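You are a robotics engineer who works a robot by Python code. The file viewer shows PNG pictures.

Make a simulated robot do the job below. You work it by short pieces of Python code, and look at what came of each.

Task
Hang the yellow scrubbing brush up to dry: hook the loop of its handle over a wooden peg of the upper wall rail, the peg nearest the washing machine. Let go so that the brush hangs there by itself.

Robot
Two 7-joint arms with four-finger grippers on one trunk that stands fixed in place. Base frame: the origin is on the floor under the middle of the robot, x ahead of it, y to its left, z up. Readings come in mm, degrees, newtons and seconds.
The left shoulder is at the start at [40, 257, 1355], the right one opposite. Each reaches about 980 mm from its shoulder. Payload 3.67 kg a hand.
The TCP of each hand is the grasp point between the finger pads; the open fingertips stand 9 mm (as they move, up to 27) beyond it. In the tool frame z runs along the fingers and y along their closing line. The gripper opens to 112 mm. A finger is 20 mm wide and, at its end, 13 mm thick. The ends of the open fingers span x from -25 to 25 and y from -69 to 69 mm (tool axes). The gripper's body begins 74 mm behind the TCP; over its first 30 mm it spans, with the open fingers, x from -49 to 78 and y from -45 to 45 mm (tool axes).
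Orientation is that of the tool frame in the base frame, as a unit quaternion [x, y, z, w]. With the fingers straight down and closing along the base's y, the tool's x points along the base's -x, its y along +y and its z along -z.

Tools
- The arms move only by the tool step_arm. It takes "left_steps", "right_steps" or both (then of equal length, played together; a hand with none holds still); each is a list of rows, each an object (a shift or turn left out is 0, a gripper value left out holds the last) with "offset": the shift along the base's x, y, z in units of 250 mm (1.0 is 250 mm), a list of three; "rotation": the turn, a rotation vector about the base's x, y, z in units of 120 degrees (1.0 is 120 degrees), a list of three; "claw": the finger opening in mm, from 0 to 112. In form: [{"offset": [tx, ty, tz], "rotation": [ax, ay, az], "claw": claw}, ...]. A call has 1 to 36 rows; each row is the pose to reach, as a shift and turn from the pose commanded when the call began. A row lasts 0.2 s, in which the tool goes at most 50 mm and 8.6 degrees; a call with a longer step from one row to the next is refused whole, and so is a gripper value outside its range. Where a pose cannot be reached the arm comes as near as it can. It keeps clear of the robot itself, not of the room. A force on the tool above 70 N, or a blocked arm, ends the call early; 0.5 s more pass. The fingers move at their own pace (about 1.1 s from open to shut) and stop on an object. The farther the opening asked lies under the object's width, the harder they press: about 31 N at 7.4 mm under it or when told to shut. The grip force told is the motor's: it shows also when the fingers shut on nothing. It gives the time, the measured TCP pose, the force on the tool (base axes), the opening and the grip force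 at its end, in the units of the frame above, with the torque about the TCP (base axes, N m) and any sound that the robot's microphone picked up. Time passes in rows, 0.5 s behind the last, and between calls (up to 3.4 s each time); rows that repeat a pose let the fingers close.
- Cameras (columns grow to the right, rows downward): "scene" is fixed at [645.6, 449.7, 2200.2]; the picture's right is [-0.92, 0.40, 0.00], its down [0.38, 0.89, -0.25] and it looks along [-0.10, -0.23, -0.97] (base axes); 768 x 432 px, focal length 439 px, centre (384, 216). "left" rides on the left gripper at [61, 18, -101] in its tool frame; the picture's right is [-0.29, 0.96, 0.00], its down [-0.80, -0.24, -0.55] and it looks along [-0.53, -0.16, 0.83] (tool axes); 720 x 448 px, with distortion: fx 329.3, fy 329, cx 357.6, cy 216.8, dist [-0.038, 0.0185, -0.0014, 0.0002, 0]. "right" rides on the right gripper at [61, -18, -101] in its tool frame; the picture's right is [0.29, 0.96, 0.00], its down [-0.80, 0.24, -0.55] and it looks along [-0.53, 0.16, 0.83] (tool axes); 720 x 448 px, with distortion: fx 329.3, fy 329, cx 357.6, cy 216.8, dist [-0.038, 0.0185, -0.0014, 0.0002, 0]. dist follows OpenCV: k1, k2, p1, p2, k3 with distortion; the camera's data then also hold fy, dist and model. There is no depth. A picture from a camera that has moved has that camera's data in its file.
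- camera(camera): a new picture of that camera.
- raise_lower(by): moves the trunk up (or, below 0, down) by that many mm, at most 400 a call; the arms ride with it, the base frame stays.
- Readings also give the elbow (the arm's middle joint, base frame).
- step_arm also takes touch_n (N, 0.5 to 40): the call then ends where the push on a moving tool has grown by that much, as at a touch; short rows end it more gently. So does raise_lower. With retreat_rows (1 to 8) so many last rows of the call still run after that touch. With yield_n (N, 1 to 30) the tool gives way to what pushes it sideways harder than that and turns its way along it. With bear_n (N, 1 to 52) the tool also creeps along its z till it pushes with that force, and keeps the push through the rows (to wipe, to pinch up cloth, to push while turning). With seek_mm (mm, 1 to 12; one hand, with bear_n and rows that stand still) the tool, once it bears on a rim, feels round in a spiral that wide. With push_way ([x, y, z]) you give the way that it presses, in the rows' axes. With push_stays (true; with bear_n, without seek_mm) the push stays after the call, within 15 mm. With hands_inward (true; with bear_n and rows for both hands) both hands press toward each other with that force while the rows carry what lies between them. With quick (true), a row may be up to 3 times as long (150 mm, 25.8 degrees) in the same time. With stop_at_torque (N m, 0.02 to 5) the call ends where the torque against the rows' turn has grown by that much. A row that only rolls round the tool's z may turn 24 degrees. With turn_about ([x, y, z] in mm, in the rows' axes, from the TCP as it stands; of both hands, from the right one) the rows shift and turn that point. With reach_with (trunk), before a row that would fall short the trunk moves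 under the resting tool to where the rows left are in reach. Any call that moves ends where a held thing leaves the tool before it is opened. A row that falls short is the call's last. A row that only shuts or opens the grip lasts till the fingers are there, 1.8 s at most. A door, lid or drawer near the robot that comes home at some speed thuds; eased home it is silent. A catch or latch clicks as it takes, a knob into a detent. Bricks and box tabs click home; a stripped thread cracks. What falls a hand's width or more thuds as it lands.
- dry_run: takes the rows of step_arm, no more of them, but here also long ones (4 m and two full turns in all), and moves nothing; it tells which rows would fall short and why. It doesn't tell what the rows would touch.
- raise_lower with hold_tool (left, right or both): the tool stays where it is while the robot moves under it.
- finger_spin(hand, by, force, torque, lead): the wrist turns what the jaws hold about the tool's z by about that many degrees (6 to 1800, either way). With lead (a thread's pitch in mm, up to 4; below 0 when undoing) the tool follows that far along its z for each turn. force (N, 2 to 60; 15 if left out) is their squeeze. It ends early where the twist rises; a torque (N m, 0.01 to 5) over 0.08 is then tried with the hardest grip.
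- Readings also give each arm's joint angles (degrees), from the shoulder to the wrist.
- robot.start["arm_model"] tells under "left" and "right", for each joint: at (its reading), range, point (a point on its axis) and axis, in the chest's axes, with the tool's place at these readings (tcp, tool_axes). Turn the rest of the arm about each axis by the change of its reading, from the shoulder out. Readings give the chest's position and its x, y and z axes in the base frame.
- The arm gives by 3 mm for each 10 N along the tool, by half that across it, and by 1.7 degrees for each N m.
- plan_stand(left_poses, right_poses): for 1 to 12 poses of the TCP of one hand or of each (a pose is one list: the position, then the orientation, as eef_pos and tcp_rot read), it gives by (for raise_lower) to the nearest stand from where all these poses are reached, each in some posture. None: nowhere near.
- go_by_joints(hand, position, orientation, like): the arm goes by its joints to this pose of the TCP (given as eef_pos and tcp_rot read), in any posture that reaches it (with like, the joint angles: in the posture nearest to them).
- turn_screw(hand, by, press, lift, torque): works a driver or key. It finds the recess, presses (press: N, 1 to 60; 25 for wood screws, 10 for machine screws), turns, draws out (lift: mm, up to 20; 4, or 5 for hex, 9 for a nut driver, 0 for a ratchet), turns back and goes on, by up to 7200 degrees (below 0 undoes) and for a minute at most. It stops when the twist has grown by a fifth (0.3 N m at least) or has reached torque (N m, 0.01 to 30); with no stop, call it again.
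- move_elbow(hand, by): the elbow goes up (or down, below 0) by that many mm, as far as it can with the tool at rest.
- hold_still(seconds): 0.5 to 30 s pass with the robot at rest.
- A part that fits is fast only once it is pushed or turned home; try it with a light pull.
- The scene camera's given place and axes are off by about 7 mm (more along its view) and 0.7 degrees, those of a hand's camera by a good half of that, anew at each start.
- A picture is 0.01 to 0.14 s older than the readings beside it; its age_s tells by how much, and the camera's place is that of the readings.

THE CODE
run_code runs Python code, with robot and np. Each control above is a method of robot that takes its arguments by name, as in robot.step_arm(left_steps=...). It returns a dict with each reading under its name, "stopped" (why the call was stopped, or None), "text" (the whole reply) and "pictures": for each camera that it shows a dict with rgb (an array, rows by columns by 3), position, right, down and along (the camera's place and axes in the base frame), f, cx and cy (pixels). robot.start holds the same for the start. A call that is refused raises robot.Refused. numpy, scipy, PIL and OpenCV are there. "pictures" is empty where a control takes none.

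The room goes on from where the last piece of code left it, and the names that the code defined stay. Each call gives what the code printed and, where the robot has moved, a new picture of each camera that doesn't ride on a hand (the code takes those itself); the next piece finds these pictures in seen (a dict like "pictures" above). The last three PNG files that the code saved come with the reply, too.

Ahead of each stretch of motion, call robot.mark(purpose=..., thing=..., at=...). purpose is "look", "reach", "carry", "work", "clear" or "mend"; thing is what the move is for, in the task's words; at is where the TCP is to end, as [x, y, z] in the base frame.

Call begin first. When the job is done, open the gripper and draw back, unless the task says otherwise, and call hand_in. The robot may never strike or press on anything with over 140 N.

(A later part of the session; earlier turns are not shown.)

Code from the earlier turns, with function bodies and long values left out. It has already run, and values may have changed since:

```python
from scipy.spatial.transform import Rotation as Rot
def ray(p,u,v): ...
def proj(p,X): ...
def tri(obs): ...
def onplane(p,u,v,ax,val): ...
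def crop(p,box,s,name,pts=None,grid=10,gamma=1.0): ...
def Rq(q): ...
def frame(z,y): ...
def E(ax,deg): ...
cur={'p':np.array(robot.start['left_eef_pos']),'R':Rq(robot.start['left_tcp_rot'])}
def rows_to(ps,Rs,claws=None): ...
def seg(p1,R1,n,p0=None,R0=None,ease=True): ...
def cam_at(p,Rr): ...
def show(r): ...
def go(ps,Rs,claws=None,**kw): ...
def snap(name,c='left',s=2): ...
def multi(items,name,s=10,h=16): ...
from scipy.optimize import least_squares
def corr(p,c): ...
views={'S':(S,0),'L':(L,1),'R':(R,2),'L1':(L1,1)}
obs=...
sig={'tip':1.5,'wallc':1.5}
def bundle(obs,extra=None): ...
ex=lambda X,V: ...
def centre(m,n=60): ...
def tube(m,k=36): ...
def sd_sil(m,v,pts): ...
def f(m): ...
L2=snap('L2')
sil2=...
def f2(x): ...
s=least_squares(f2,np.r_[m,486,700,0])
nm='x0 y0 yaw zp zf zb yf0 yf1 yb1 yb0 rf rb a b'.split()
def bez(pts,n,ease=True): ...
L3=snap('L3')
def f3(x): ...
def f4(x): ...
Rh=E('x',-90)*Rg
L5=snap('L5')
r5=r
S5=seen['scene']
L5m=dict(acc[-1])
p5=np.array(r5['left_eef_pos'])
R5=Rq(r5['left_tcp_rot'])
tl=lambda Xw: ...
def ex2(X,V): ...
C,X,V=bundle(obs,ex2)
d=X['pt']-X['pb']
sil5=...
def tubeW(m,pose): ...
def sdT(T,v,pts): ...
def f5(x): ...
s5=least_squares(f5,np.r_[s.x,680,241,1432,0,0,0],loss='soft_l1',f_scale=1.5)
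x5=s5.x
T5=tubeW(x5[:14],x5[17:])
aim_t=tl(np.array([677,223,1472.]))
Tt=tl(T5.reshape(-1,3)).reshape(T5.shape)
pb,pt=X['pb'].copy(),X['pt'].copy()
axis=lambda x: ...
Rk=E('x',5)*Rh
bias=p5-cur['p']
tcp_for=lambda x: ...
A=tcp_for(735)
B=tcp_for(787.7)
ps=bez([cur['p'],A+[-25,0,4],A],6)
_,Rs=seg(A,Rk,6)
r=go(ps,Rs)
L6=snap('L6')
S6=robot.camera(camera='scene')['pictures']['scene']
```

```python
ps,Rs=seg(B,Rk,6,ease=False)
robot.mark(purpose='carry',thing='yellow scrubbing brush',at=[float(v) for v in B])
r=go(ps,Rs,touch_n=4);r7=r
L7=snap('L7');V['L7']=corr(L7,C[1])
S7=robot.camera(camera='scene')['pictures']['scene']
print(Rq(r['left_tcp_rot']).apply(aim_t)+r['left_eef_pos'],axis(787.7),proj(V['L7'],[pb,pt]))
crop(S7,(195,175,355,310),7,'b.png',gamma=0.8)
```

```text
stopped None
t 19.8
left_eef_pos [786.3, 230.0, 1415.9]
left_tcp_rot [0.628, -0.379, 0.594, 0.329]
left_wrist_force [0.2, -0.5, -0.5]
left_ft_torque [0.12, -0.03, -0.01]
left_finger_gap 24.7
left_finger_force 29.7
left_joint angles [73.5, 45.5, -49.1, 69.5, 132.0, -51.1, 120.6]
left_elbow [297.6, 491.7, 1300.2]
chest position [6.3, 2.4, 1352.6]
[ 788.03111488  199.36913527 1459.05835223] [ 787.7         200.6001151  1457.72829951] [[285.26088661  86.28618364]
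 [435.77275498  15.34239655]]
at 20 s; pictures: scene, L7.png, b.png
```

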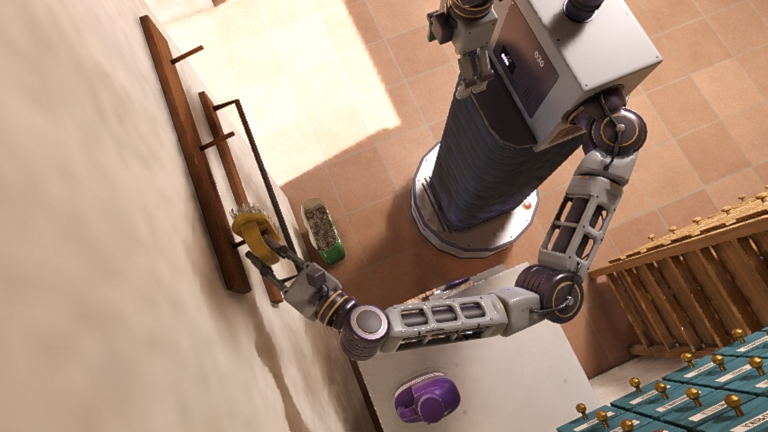

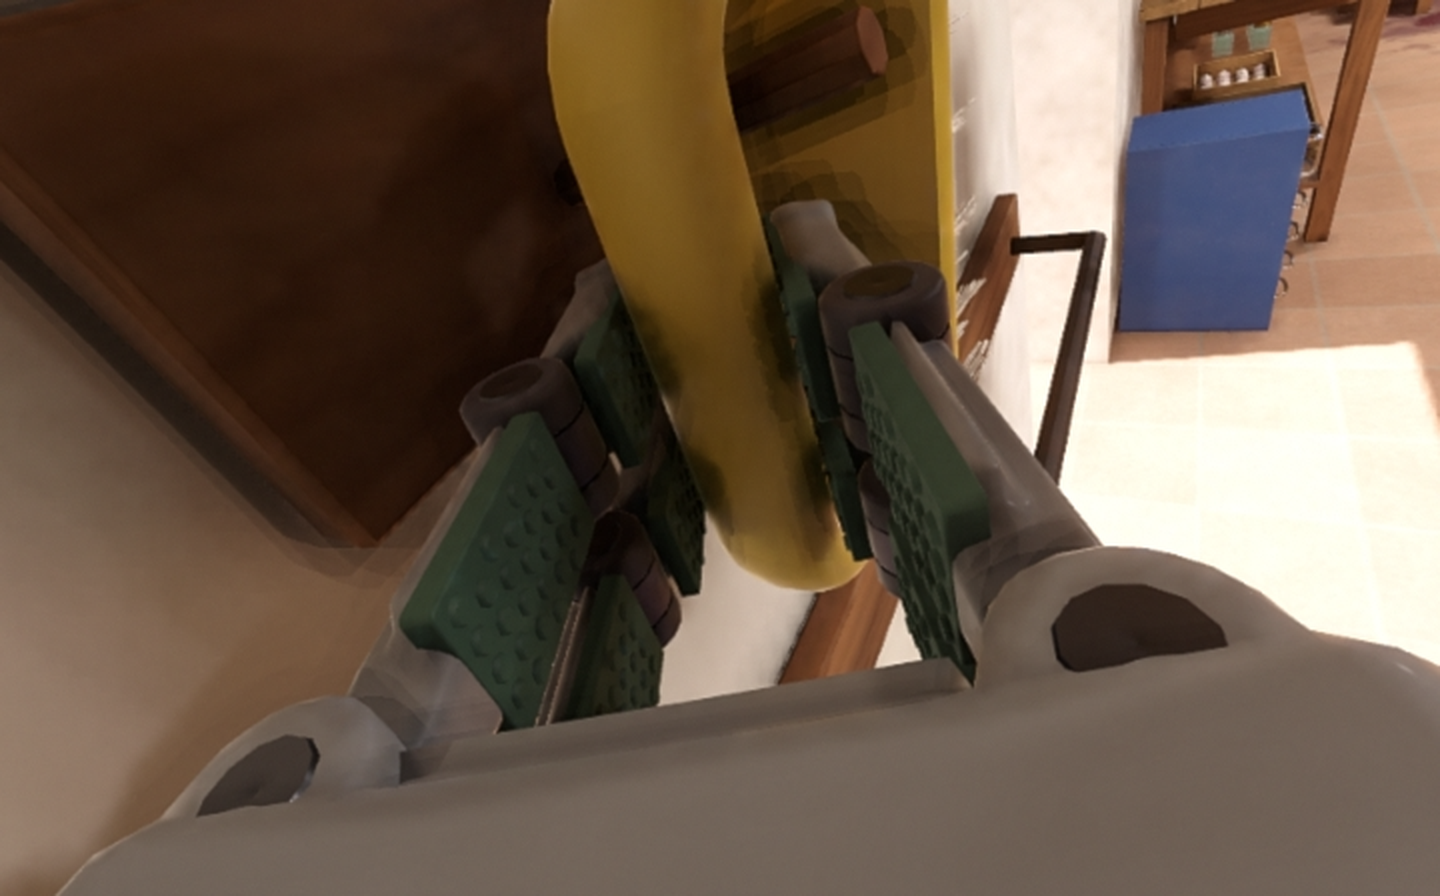

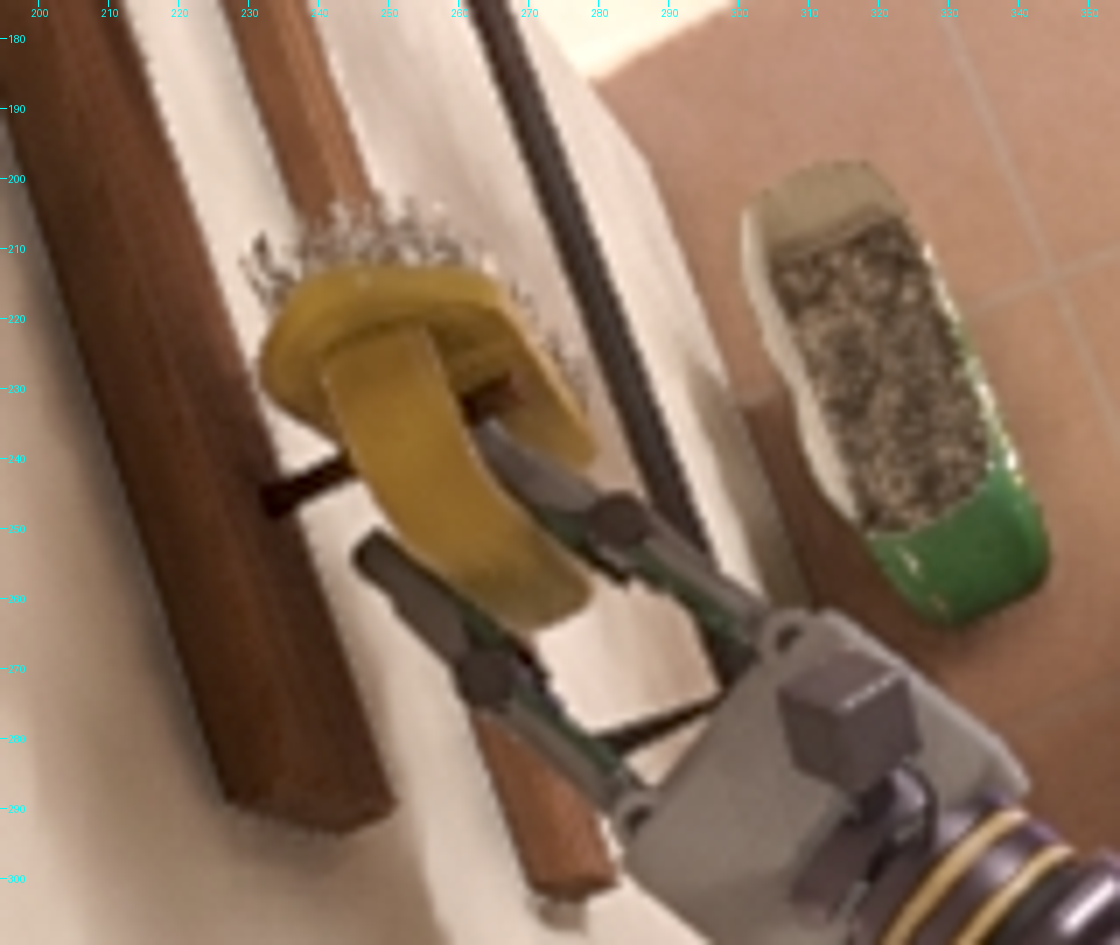

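```python
D=cur['p']+[0.5,4,-20]
ps,Rs=seg(D,Rk,8,ease=False)
robot.mark(purpose='carry',thing='yellow scrubbing brush',at=[float(v) for v in cur['p']+[0.5,3,-15]])
r=go(ps,Rs,touch_n=2.5);r8=r
print(r['text'][:300])
L8=snap('L8')
S8=robot.camera(camera='scene')['pictures']['scene']
crop(S8,(195,175,355,310),7,'b.png',gamma=0.8)
```

```text
stopped stopped in row 7 (left hand): the force on the tool changed by as much as was asked; the commanded pose now lies on the row's line, as far along as the tool got
t 21.8
left_eef_pos [785.5, 234.9, 1402.7]
left_tcp_rot [0.628, -0.379, 0.595, 0.33]
left_wrist_force [0.4, 0.3, -0.1]
left_ft_torque [0.0, 0.05, 0.01]
left_finger_gap 24.7
left_finger_force 29.8
left_joint angles [72.0, 45.6, -48.4, 69.4, 132.3, -51.2, 119.4]
left_elbow [300.1, 490.5, 1291.7]
chest position [6.1, 2.6, 1352.6]
t: 21.8
left_eef_pos: [785.5, 234.9, 1402.7]
left_tcp_rot: [0.628, -0.379, 0.595, 0.33]
left_wrist_force: [0.4, 0.3, -0.1]
left_ft_torque: [0.0, 0.05, 0.01]
left_finger_gap: 24.7
left_finger_force: 29.8
left_joint angles: [72.0, 45.6, -48.4, 69.4, 132.3, -51.2, 119.4]
left_elbow: [300.1, 490.5, 1291
at 22 s; pictures: scene, L8.png, b.png
```

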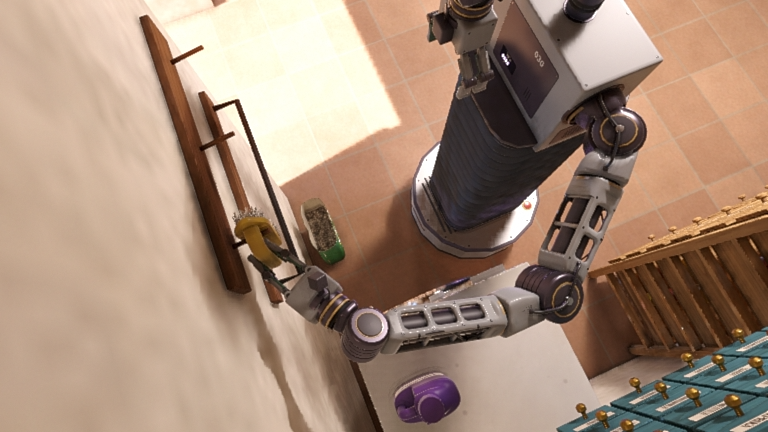

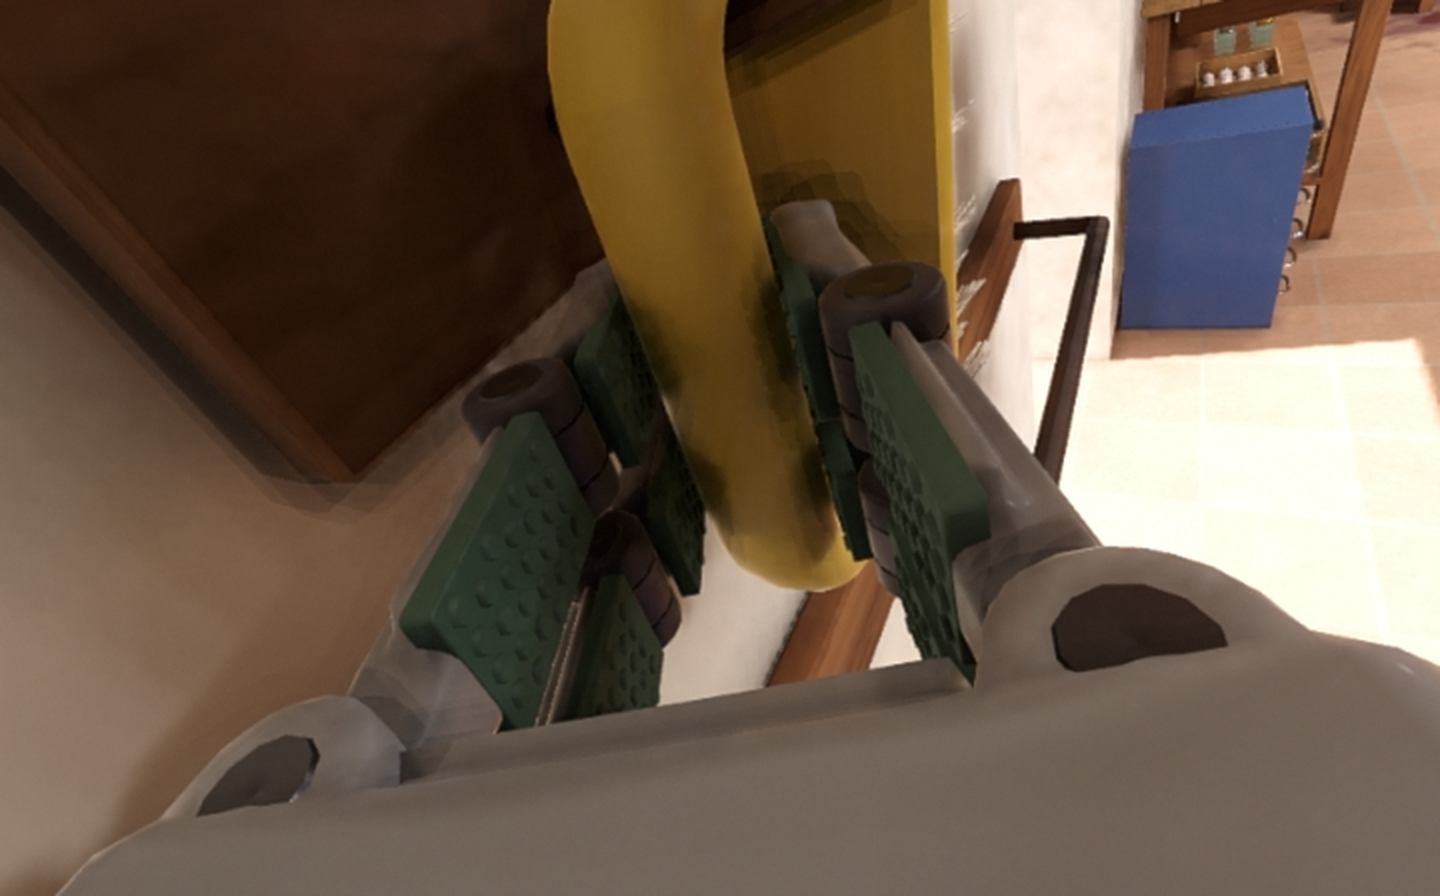

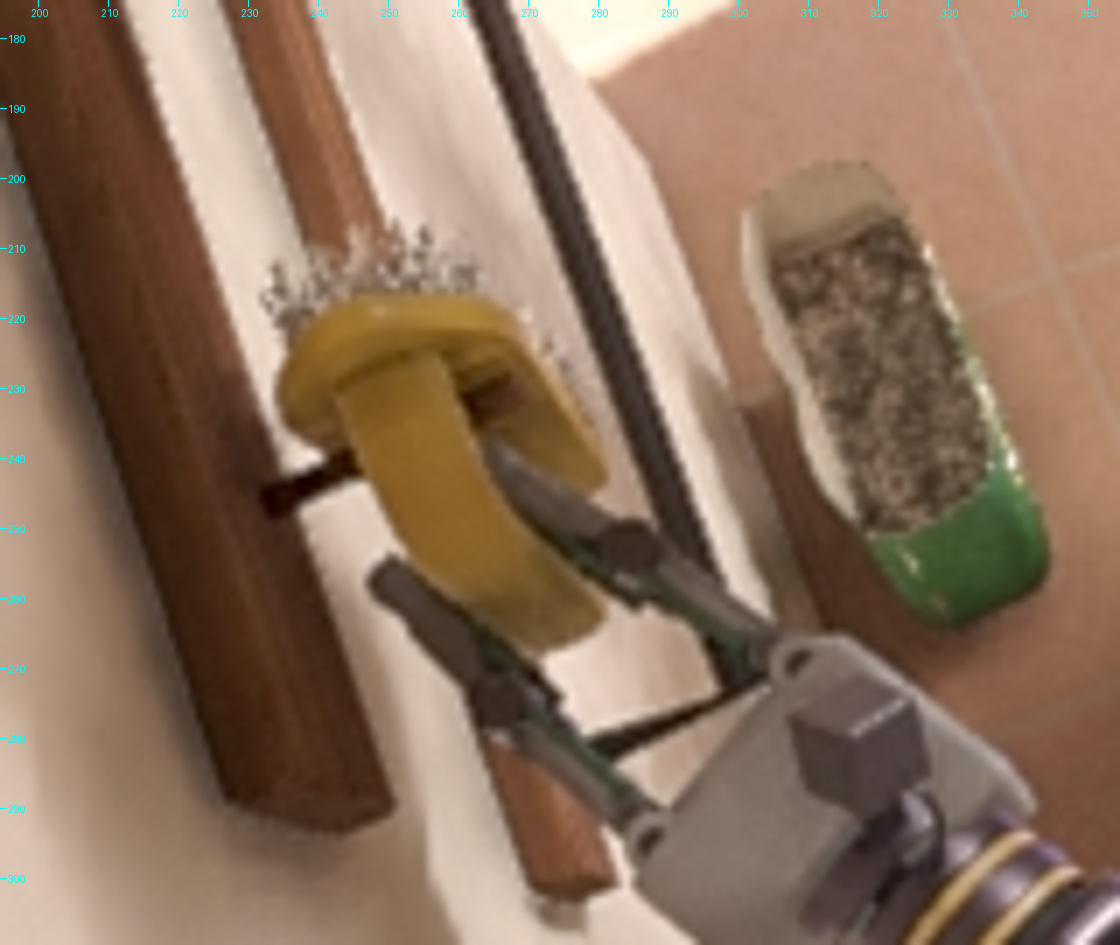

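```python
cur['R']=Rk
robot.mark(purpose='clear',thing='yellow scrubbing brush',at=[float(v) for v in cur['p']])
r=go([cur['p']]*2,[Rk]*2,[33,43])
L9=snap('L9')
S9=robot.camera(camera='scene')['pictures']['scene']
crop(S9,(195,175,355,310),7,'b.png',gamma=0.8)
```

```text
stopped None
t 22.7
left_eef_pos [786.3, 233.8, 1402.3]
left_tcp_rot [0.629, -0.38, 0.594, 0.327]
left_wrist_force [-0.8, 0.1, 0.3]
left_ft_torque [0.02, 0.0, 0.02]
left_finger_gap 43.2
left_finger_force 0.2
left_joint angles [72.2, 45.7, -48.6, 69.6, 132.0, -51.2, 119.5]
left_elbow [296.9, 493.3, 1294.3]
chest position [6.0, 2.5, 1352.6]
at 23 s; pictures: scene, L9.png, b.png
```

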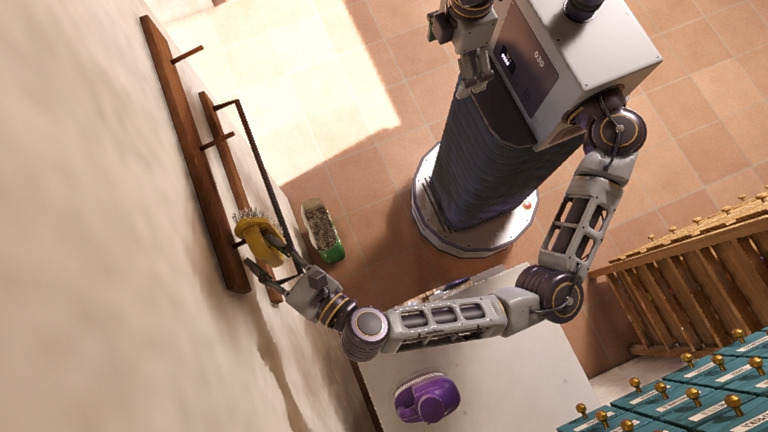

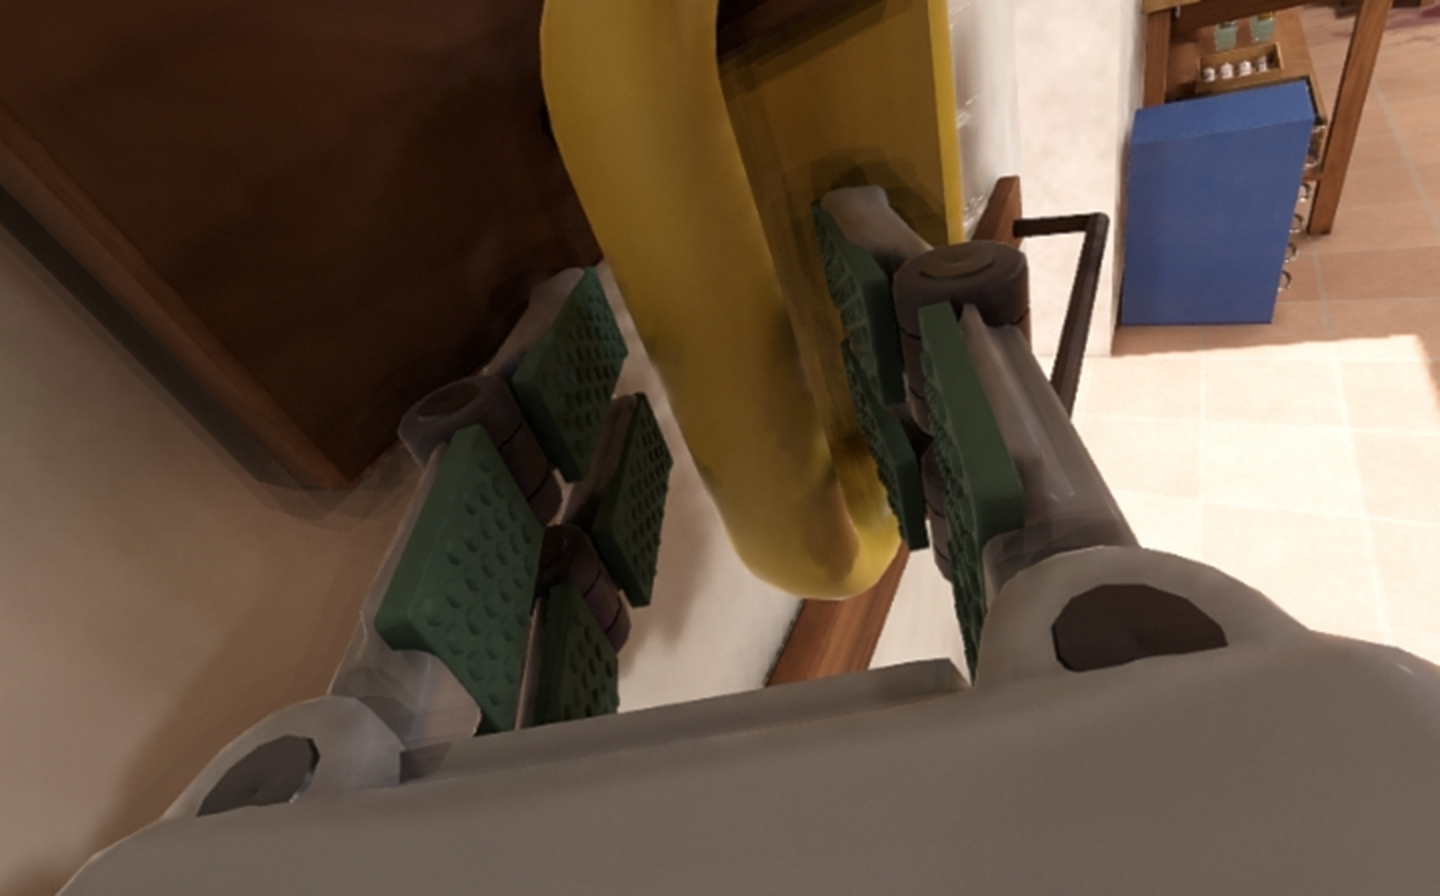

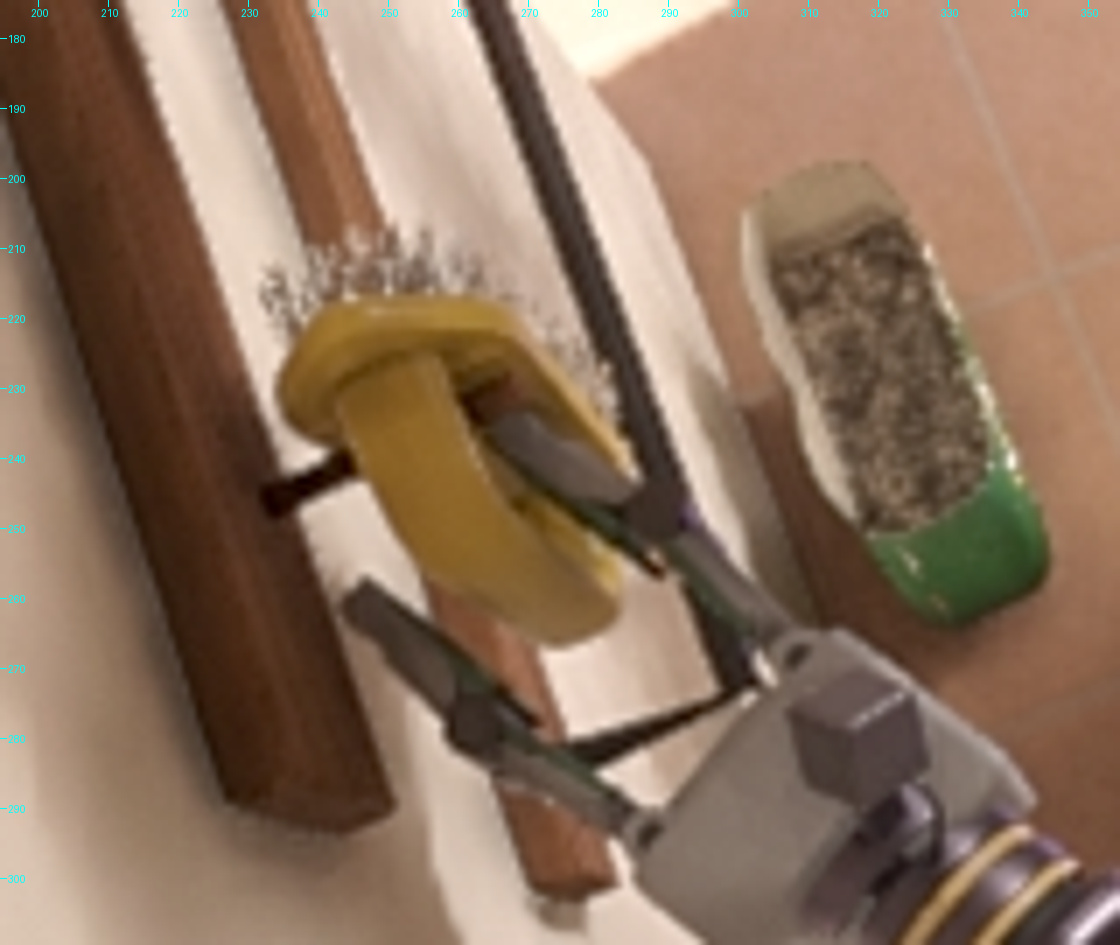

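```python
zk=Rk.as_matrix()[:,2]
Eend=np.array([680,335,1425.])
p0=cur['p']
n=11
s_=(np.arange(1,n+1)/n);s_=3*s_**2-2*s_**3
ctrl=[p0,p0-45*zk+[3,0,0],p0-95*zk,Eend]
def bz(t):
    q=[np.array(p,float) for p in ctrl]
    while len(q)>1:q=[a*(1-t)+b*t for a,b in zip(q[:-1],q[1:])]
    return q[0]
ps=[bz(t) for t in s_];cl=[43]*6+[56,72,88,102,112]
print(np.round(ps));print(robot.dry_run(left_steps=rows_to(ps,[Rk]*n))['text'])
robot.mark(purpose='clear',thing='yellow scrubbing brush',at=[float(v) for v in Eend])
r=go(ps,[Rk]*n,cl)
L10=snap('L10')
S10=robot.camera(camera='scene')['pictures']['scene']
crop(S10,(195,175,355,310),7,'b.png',gamma=0.8)
```

```text
[[ 784.  238. 1403.]
 [ 780.  245. 1404.]
 [ 774.  256. 1405.]
 [ 765.  270. 1406.]
 [ 754.  285. 1408.]
 [ 740.  300. 1411.]
 [ 725.  313. 1414.]
 [ 709.  323. 1418.]
 [ 694.  330. 1421.]
 [ 684.  334. 1424.]
 [ 680.  335. 1425.]]
every row is in reach
stopped None
t 25.4
left_eef_pos [680.4, 333.1, 1426.0]
left_tcp_rot [0.629, -0.378, 0.597, 0.326]
left_wrist_force [-0.1, -0.4, 0.6]
left_ft_torque [-0.02, 0.05, -0.03]
left_finger_gap 111.7
left_finger_force 0.1
left_joint angles [61.8, 66.2, -39.9, 86.2, 142.3, -53.6, 119.8]
left_elbow [193.0, 575.1, 1299.2]
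chest position [5.9, 3.2, 1352.2]
at 25 s; pictures: scene, L10.png, b.png
```

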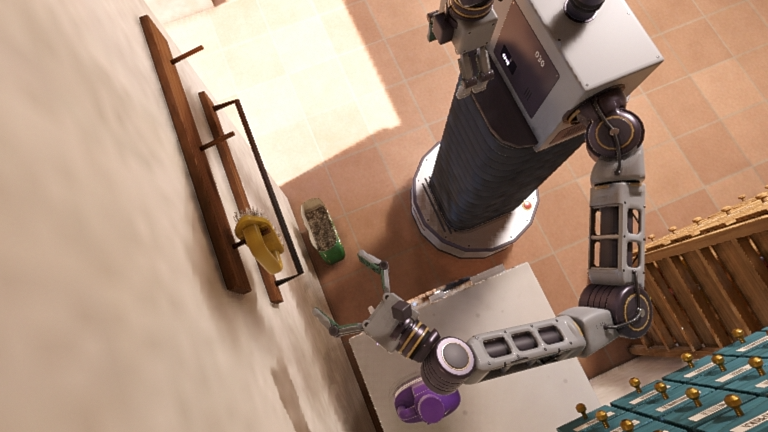

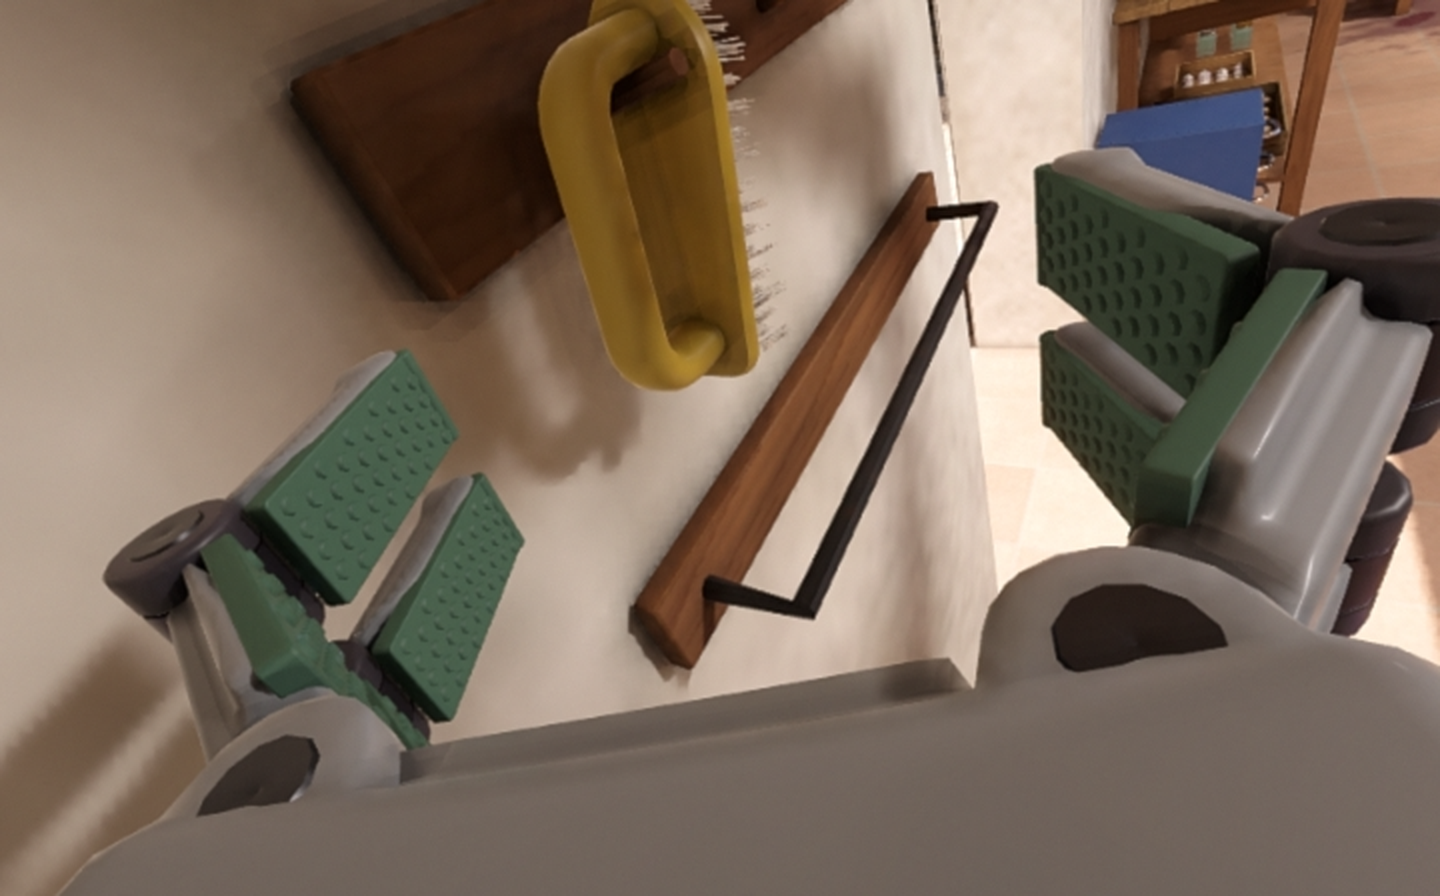

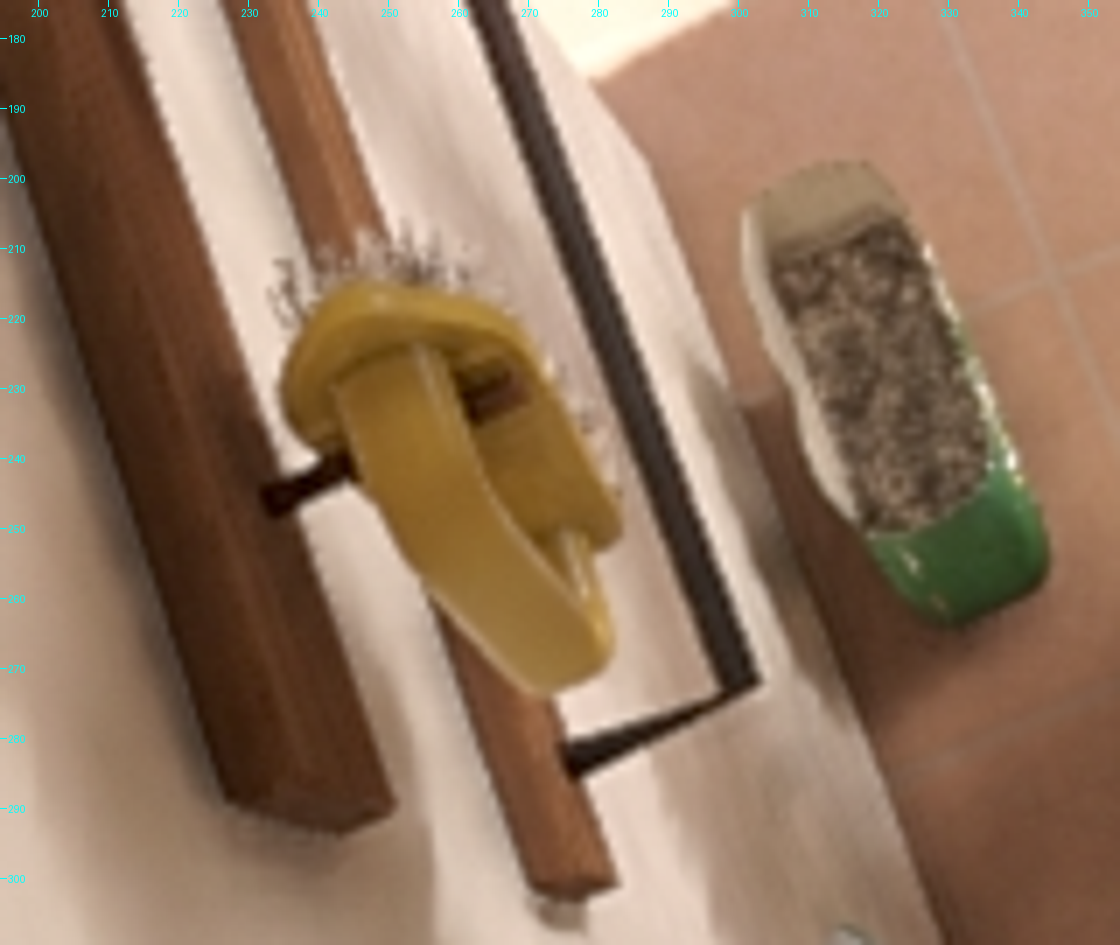

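```python
r=robot.hold_still(seconds=4)
L11=snap('L11')
S11=robot.camera(camera='scene')['pictures']['scene']
crop(S11,(195,175,355,310),7,'b.png',gamma=0.8)
print(r['text'][:120])
```

```text
t: 29.4
left_eef_pos: [680.4, 333.1, 1425.8]
left_tcp_rot: [0.628, -0.378, 0.596, 0.327]
left_wrist_force: [-0.6, 0.5, 0
at 29 s; pictures: scene, L11.png, b.png
```

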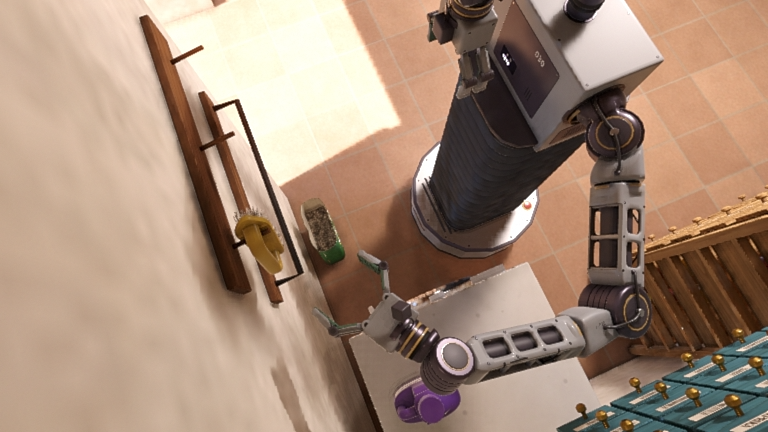

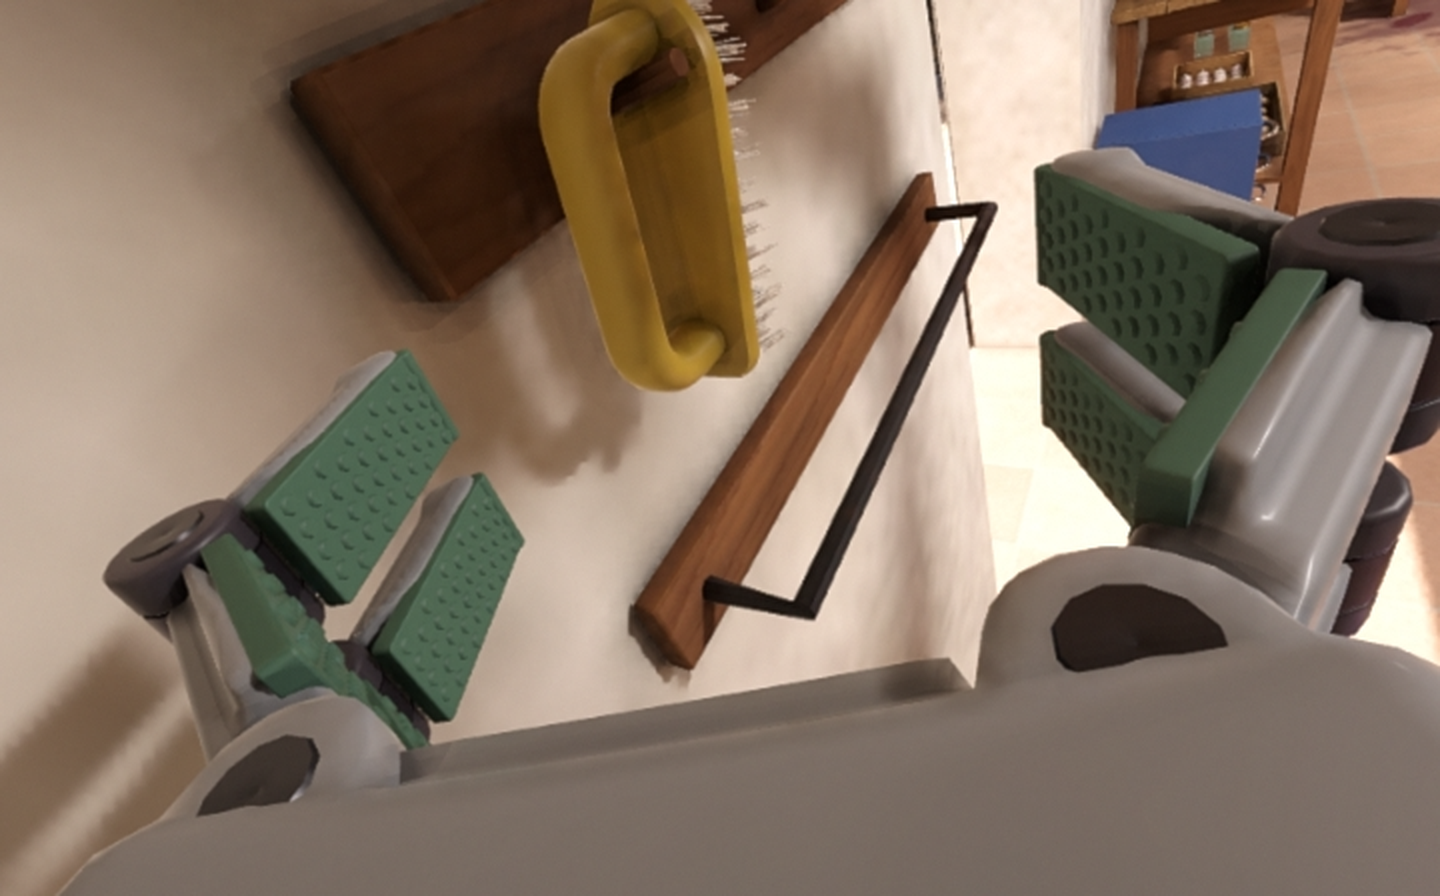

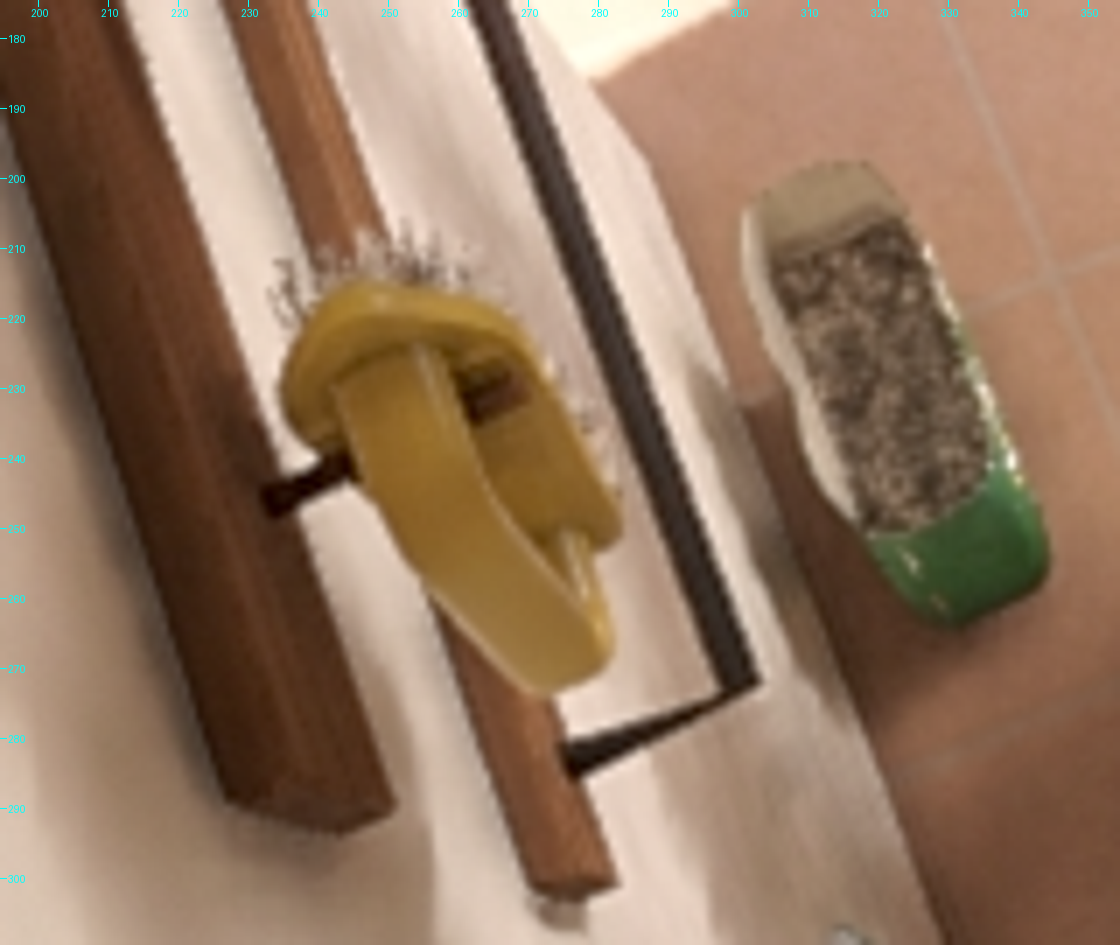

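Request:
hand_in()

```text
Handed in.
```

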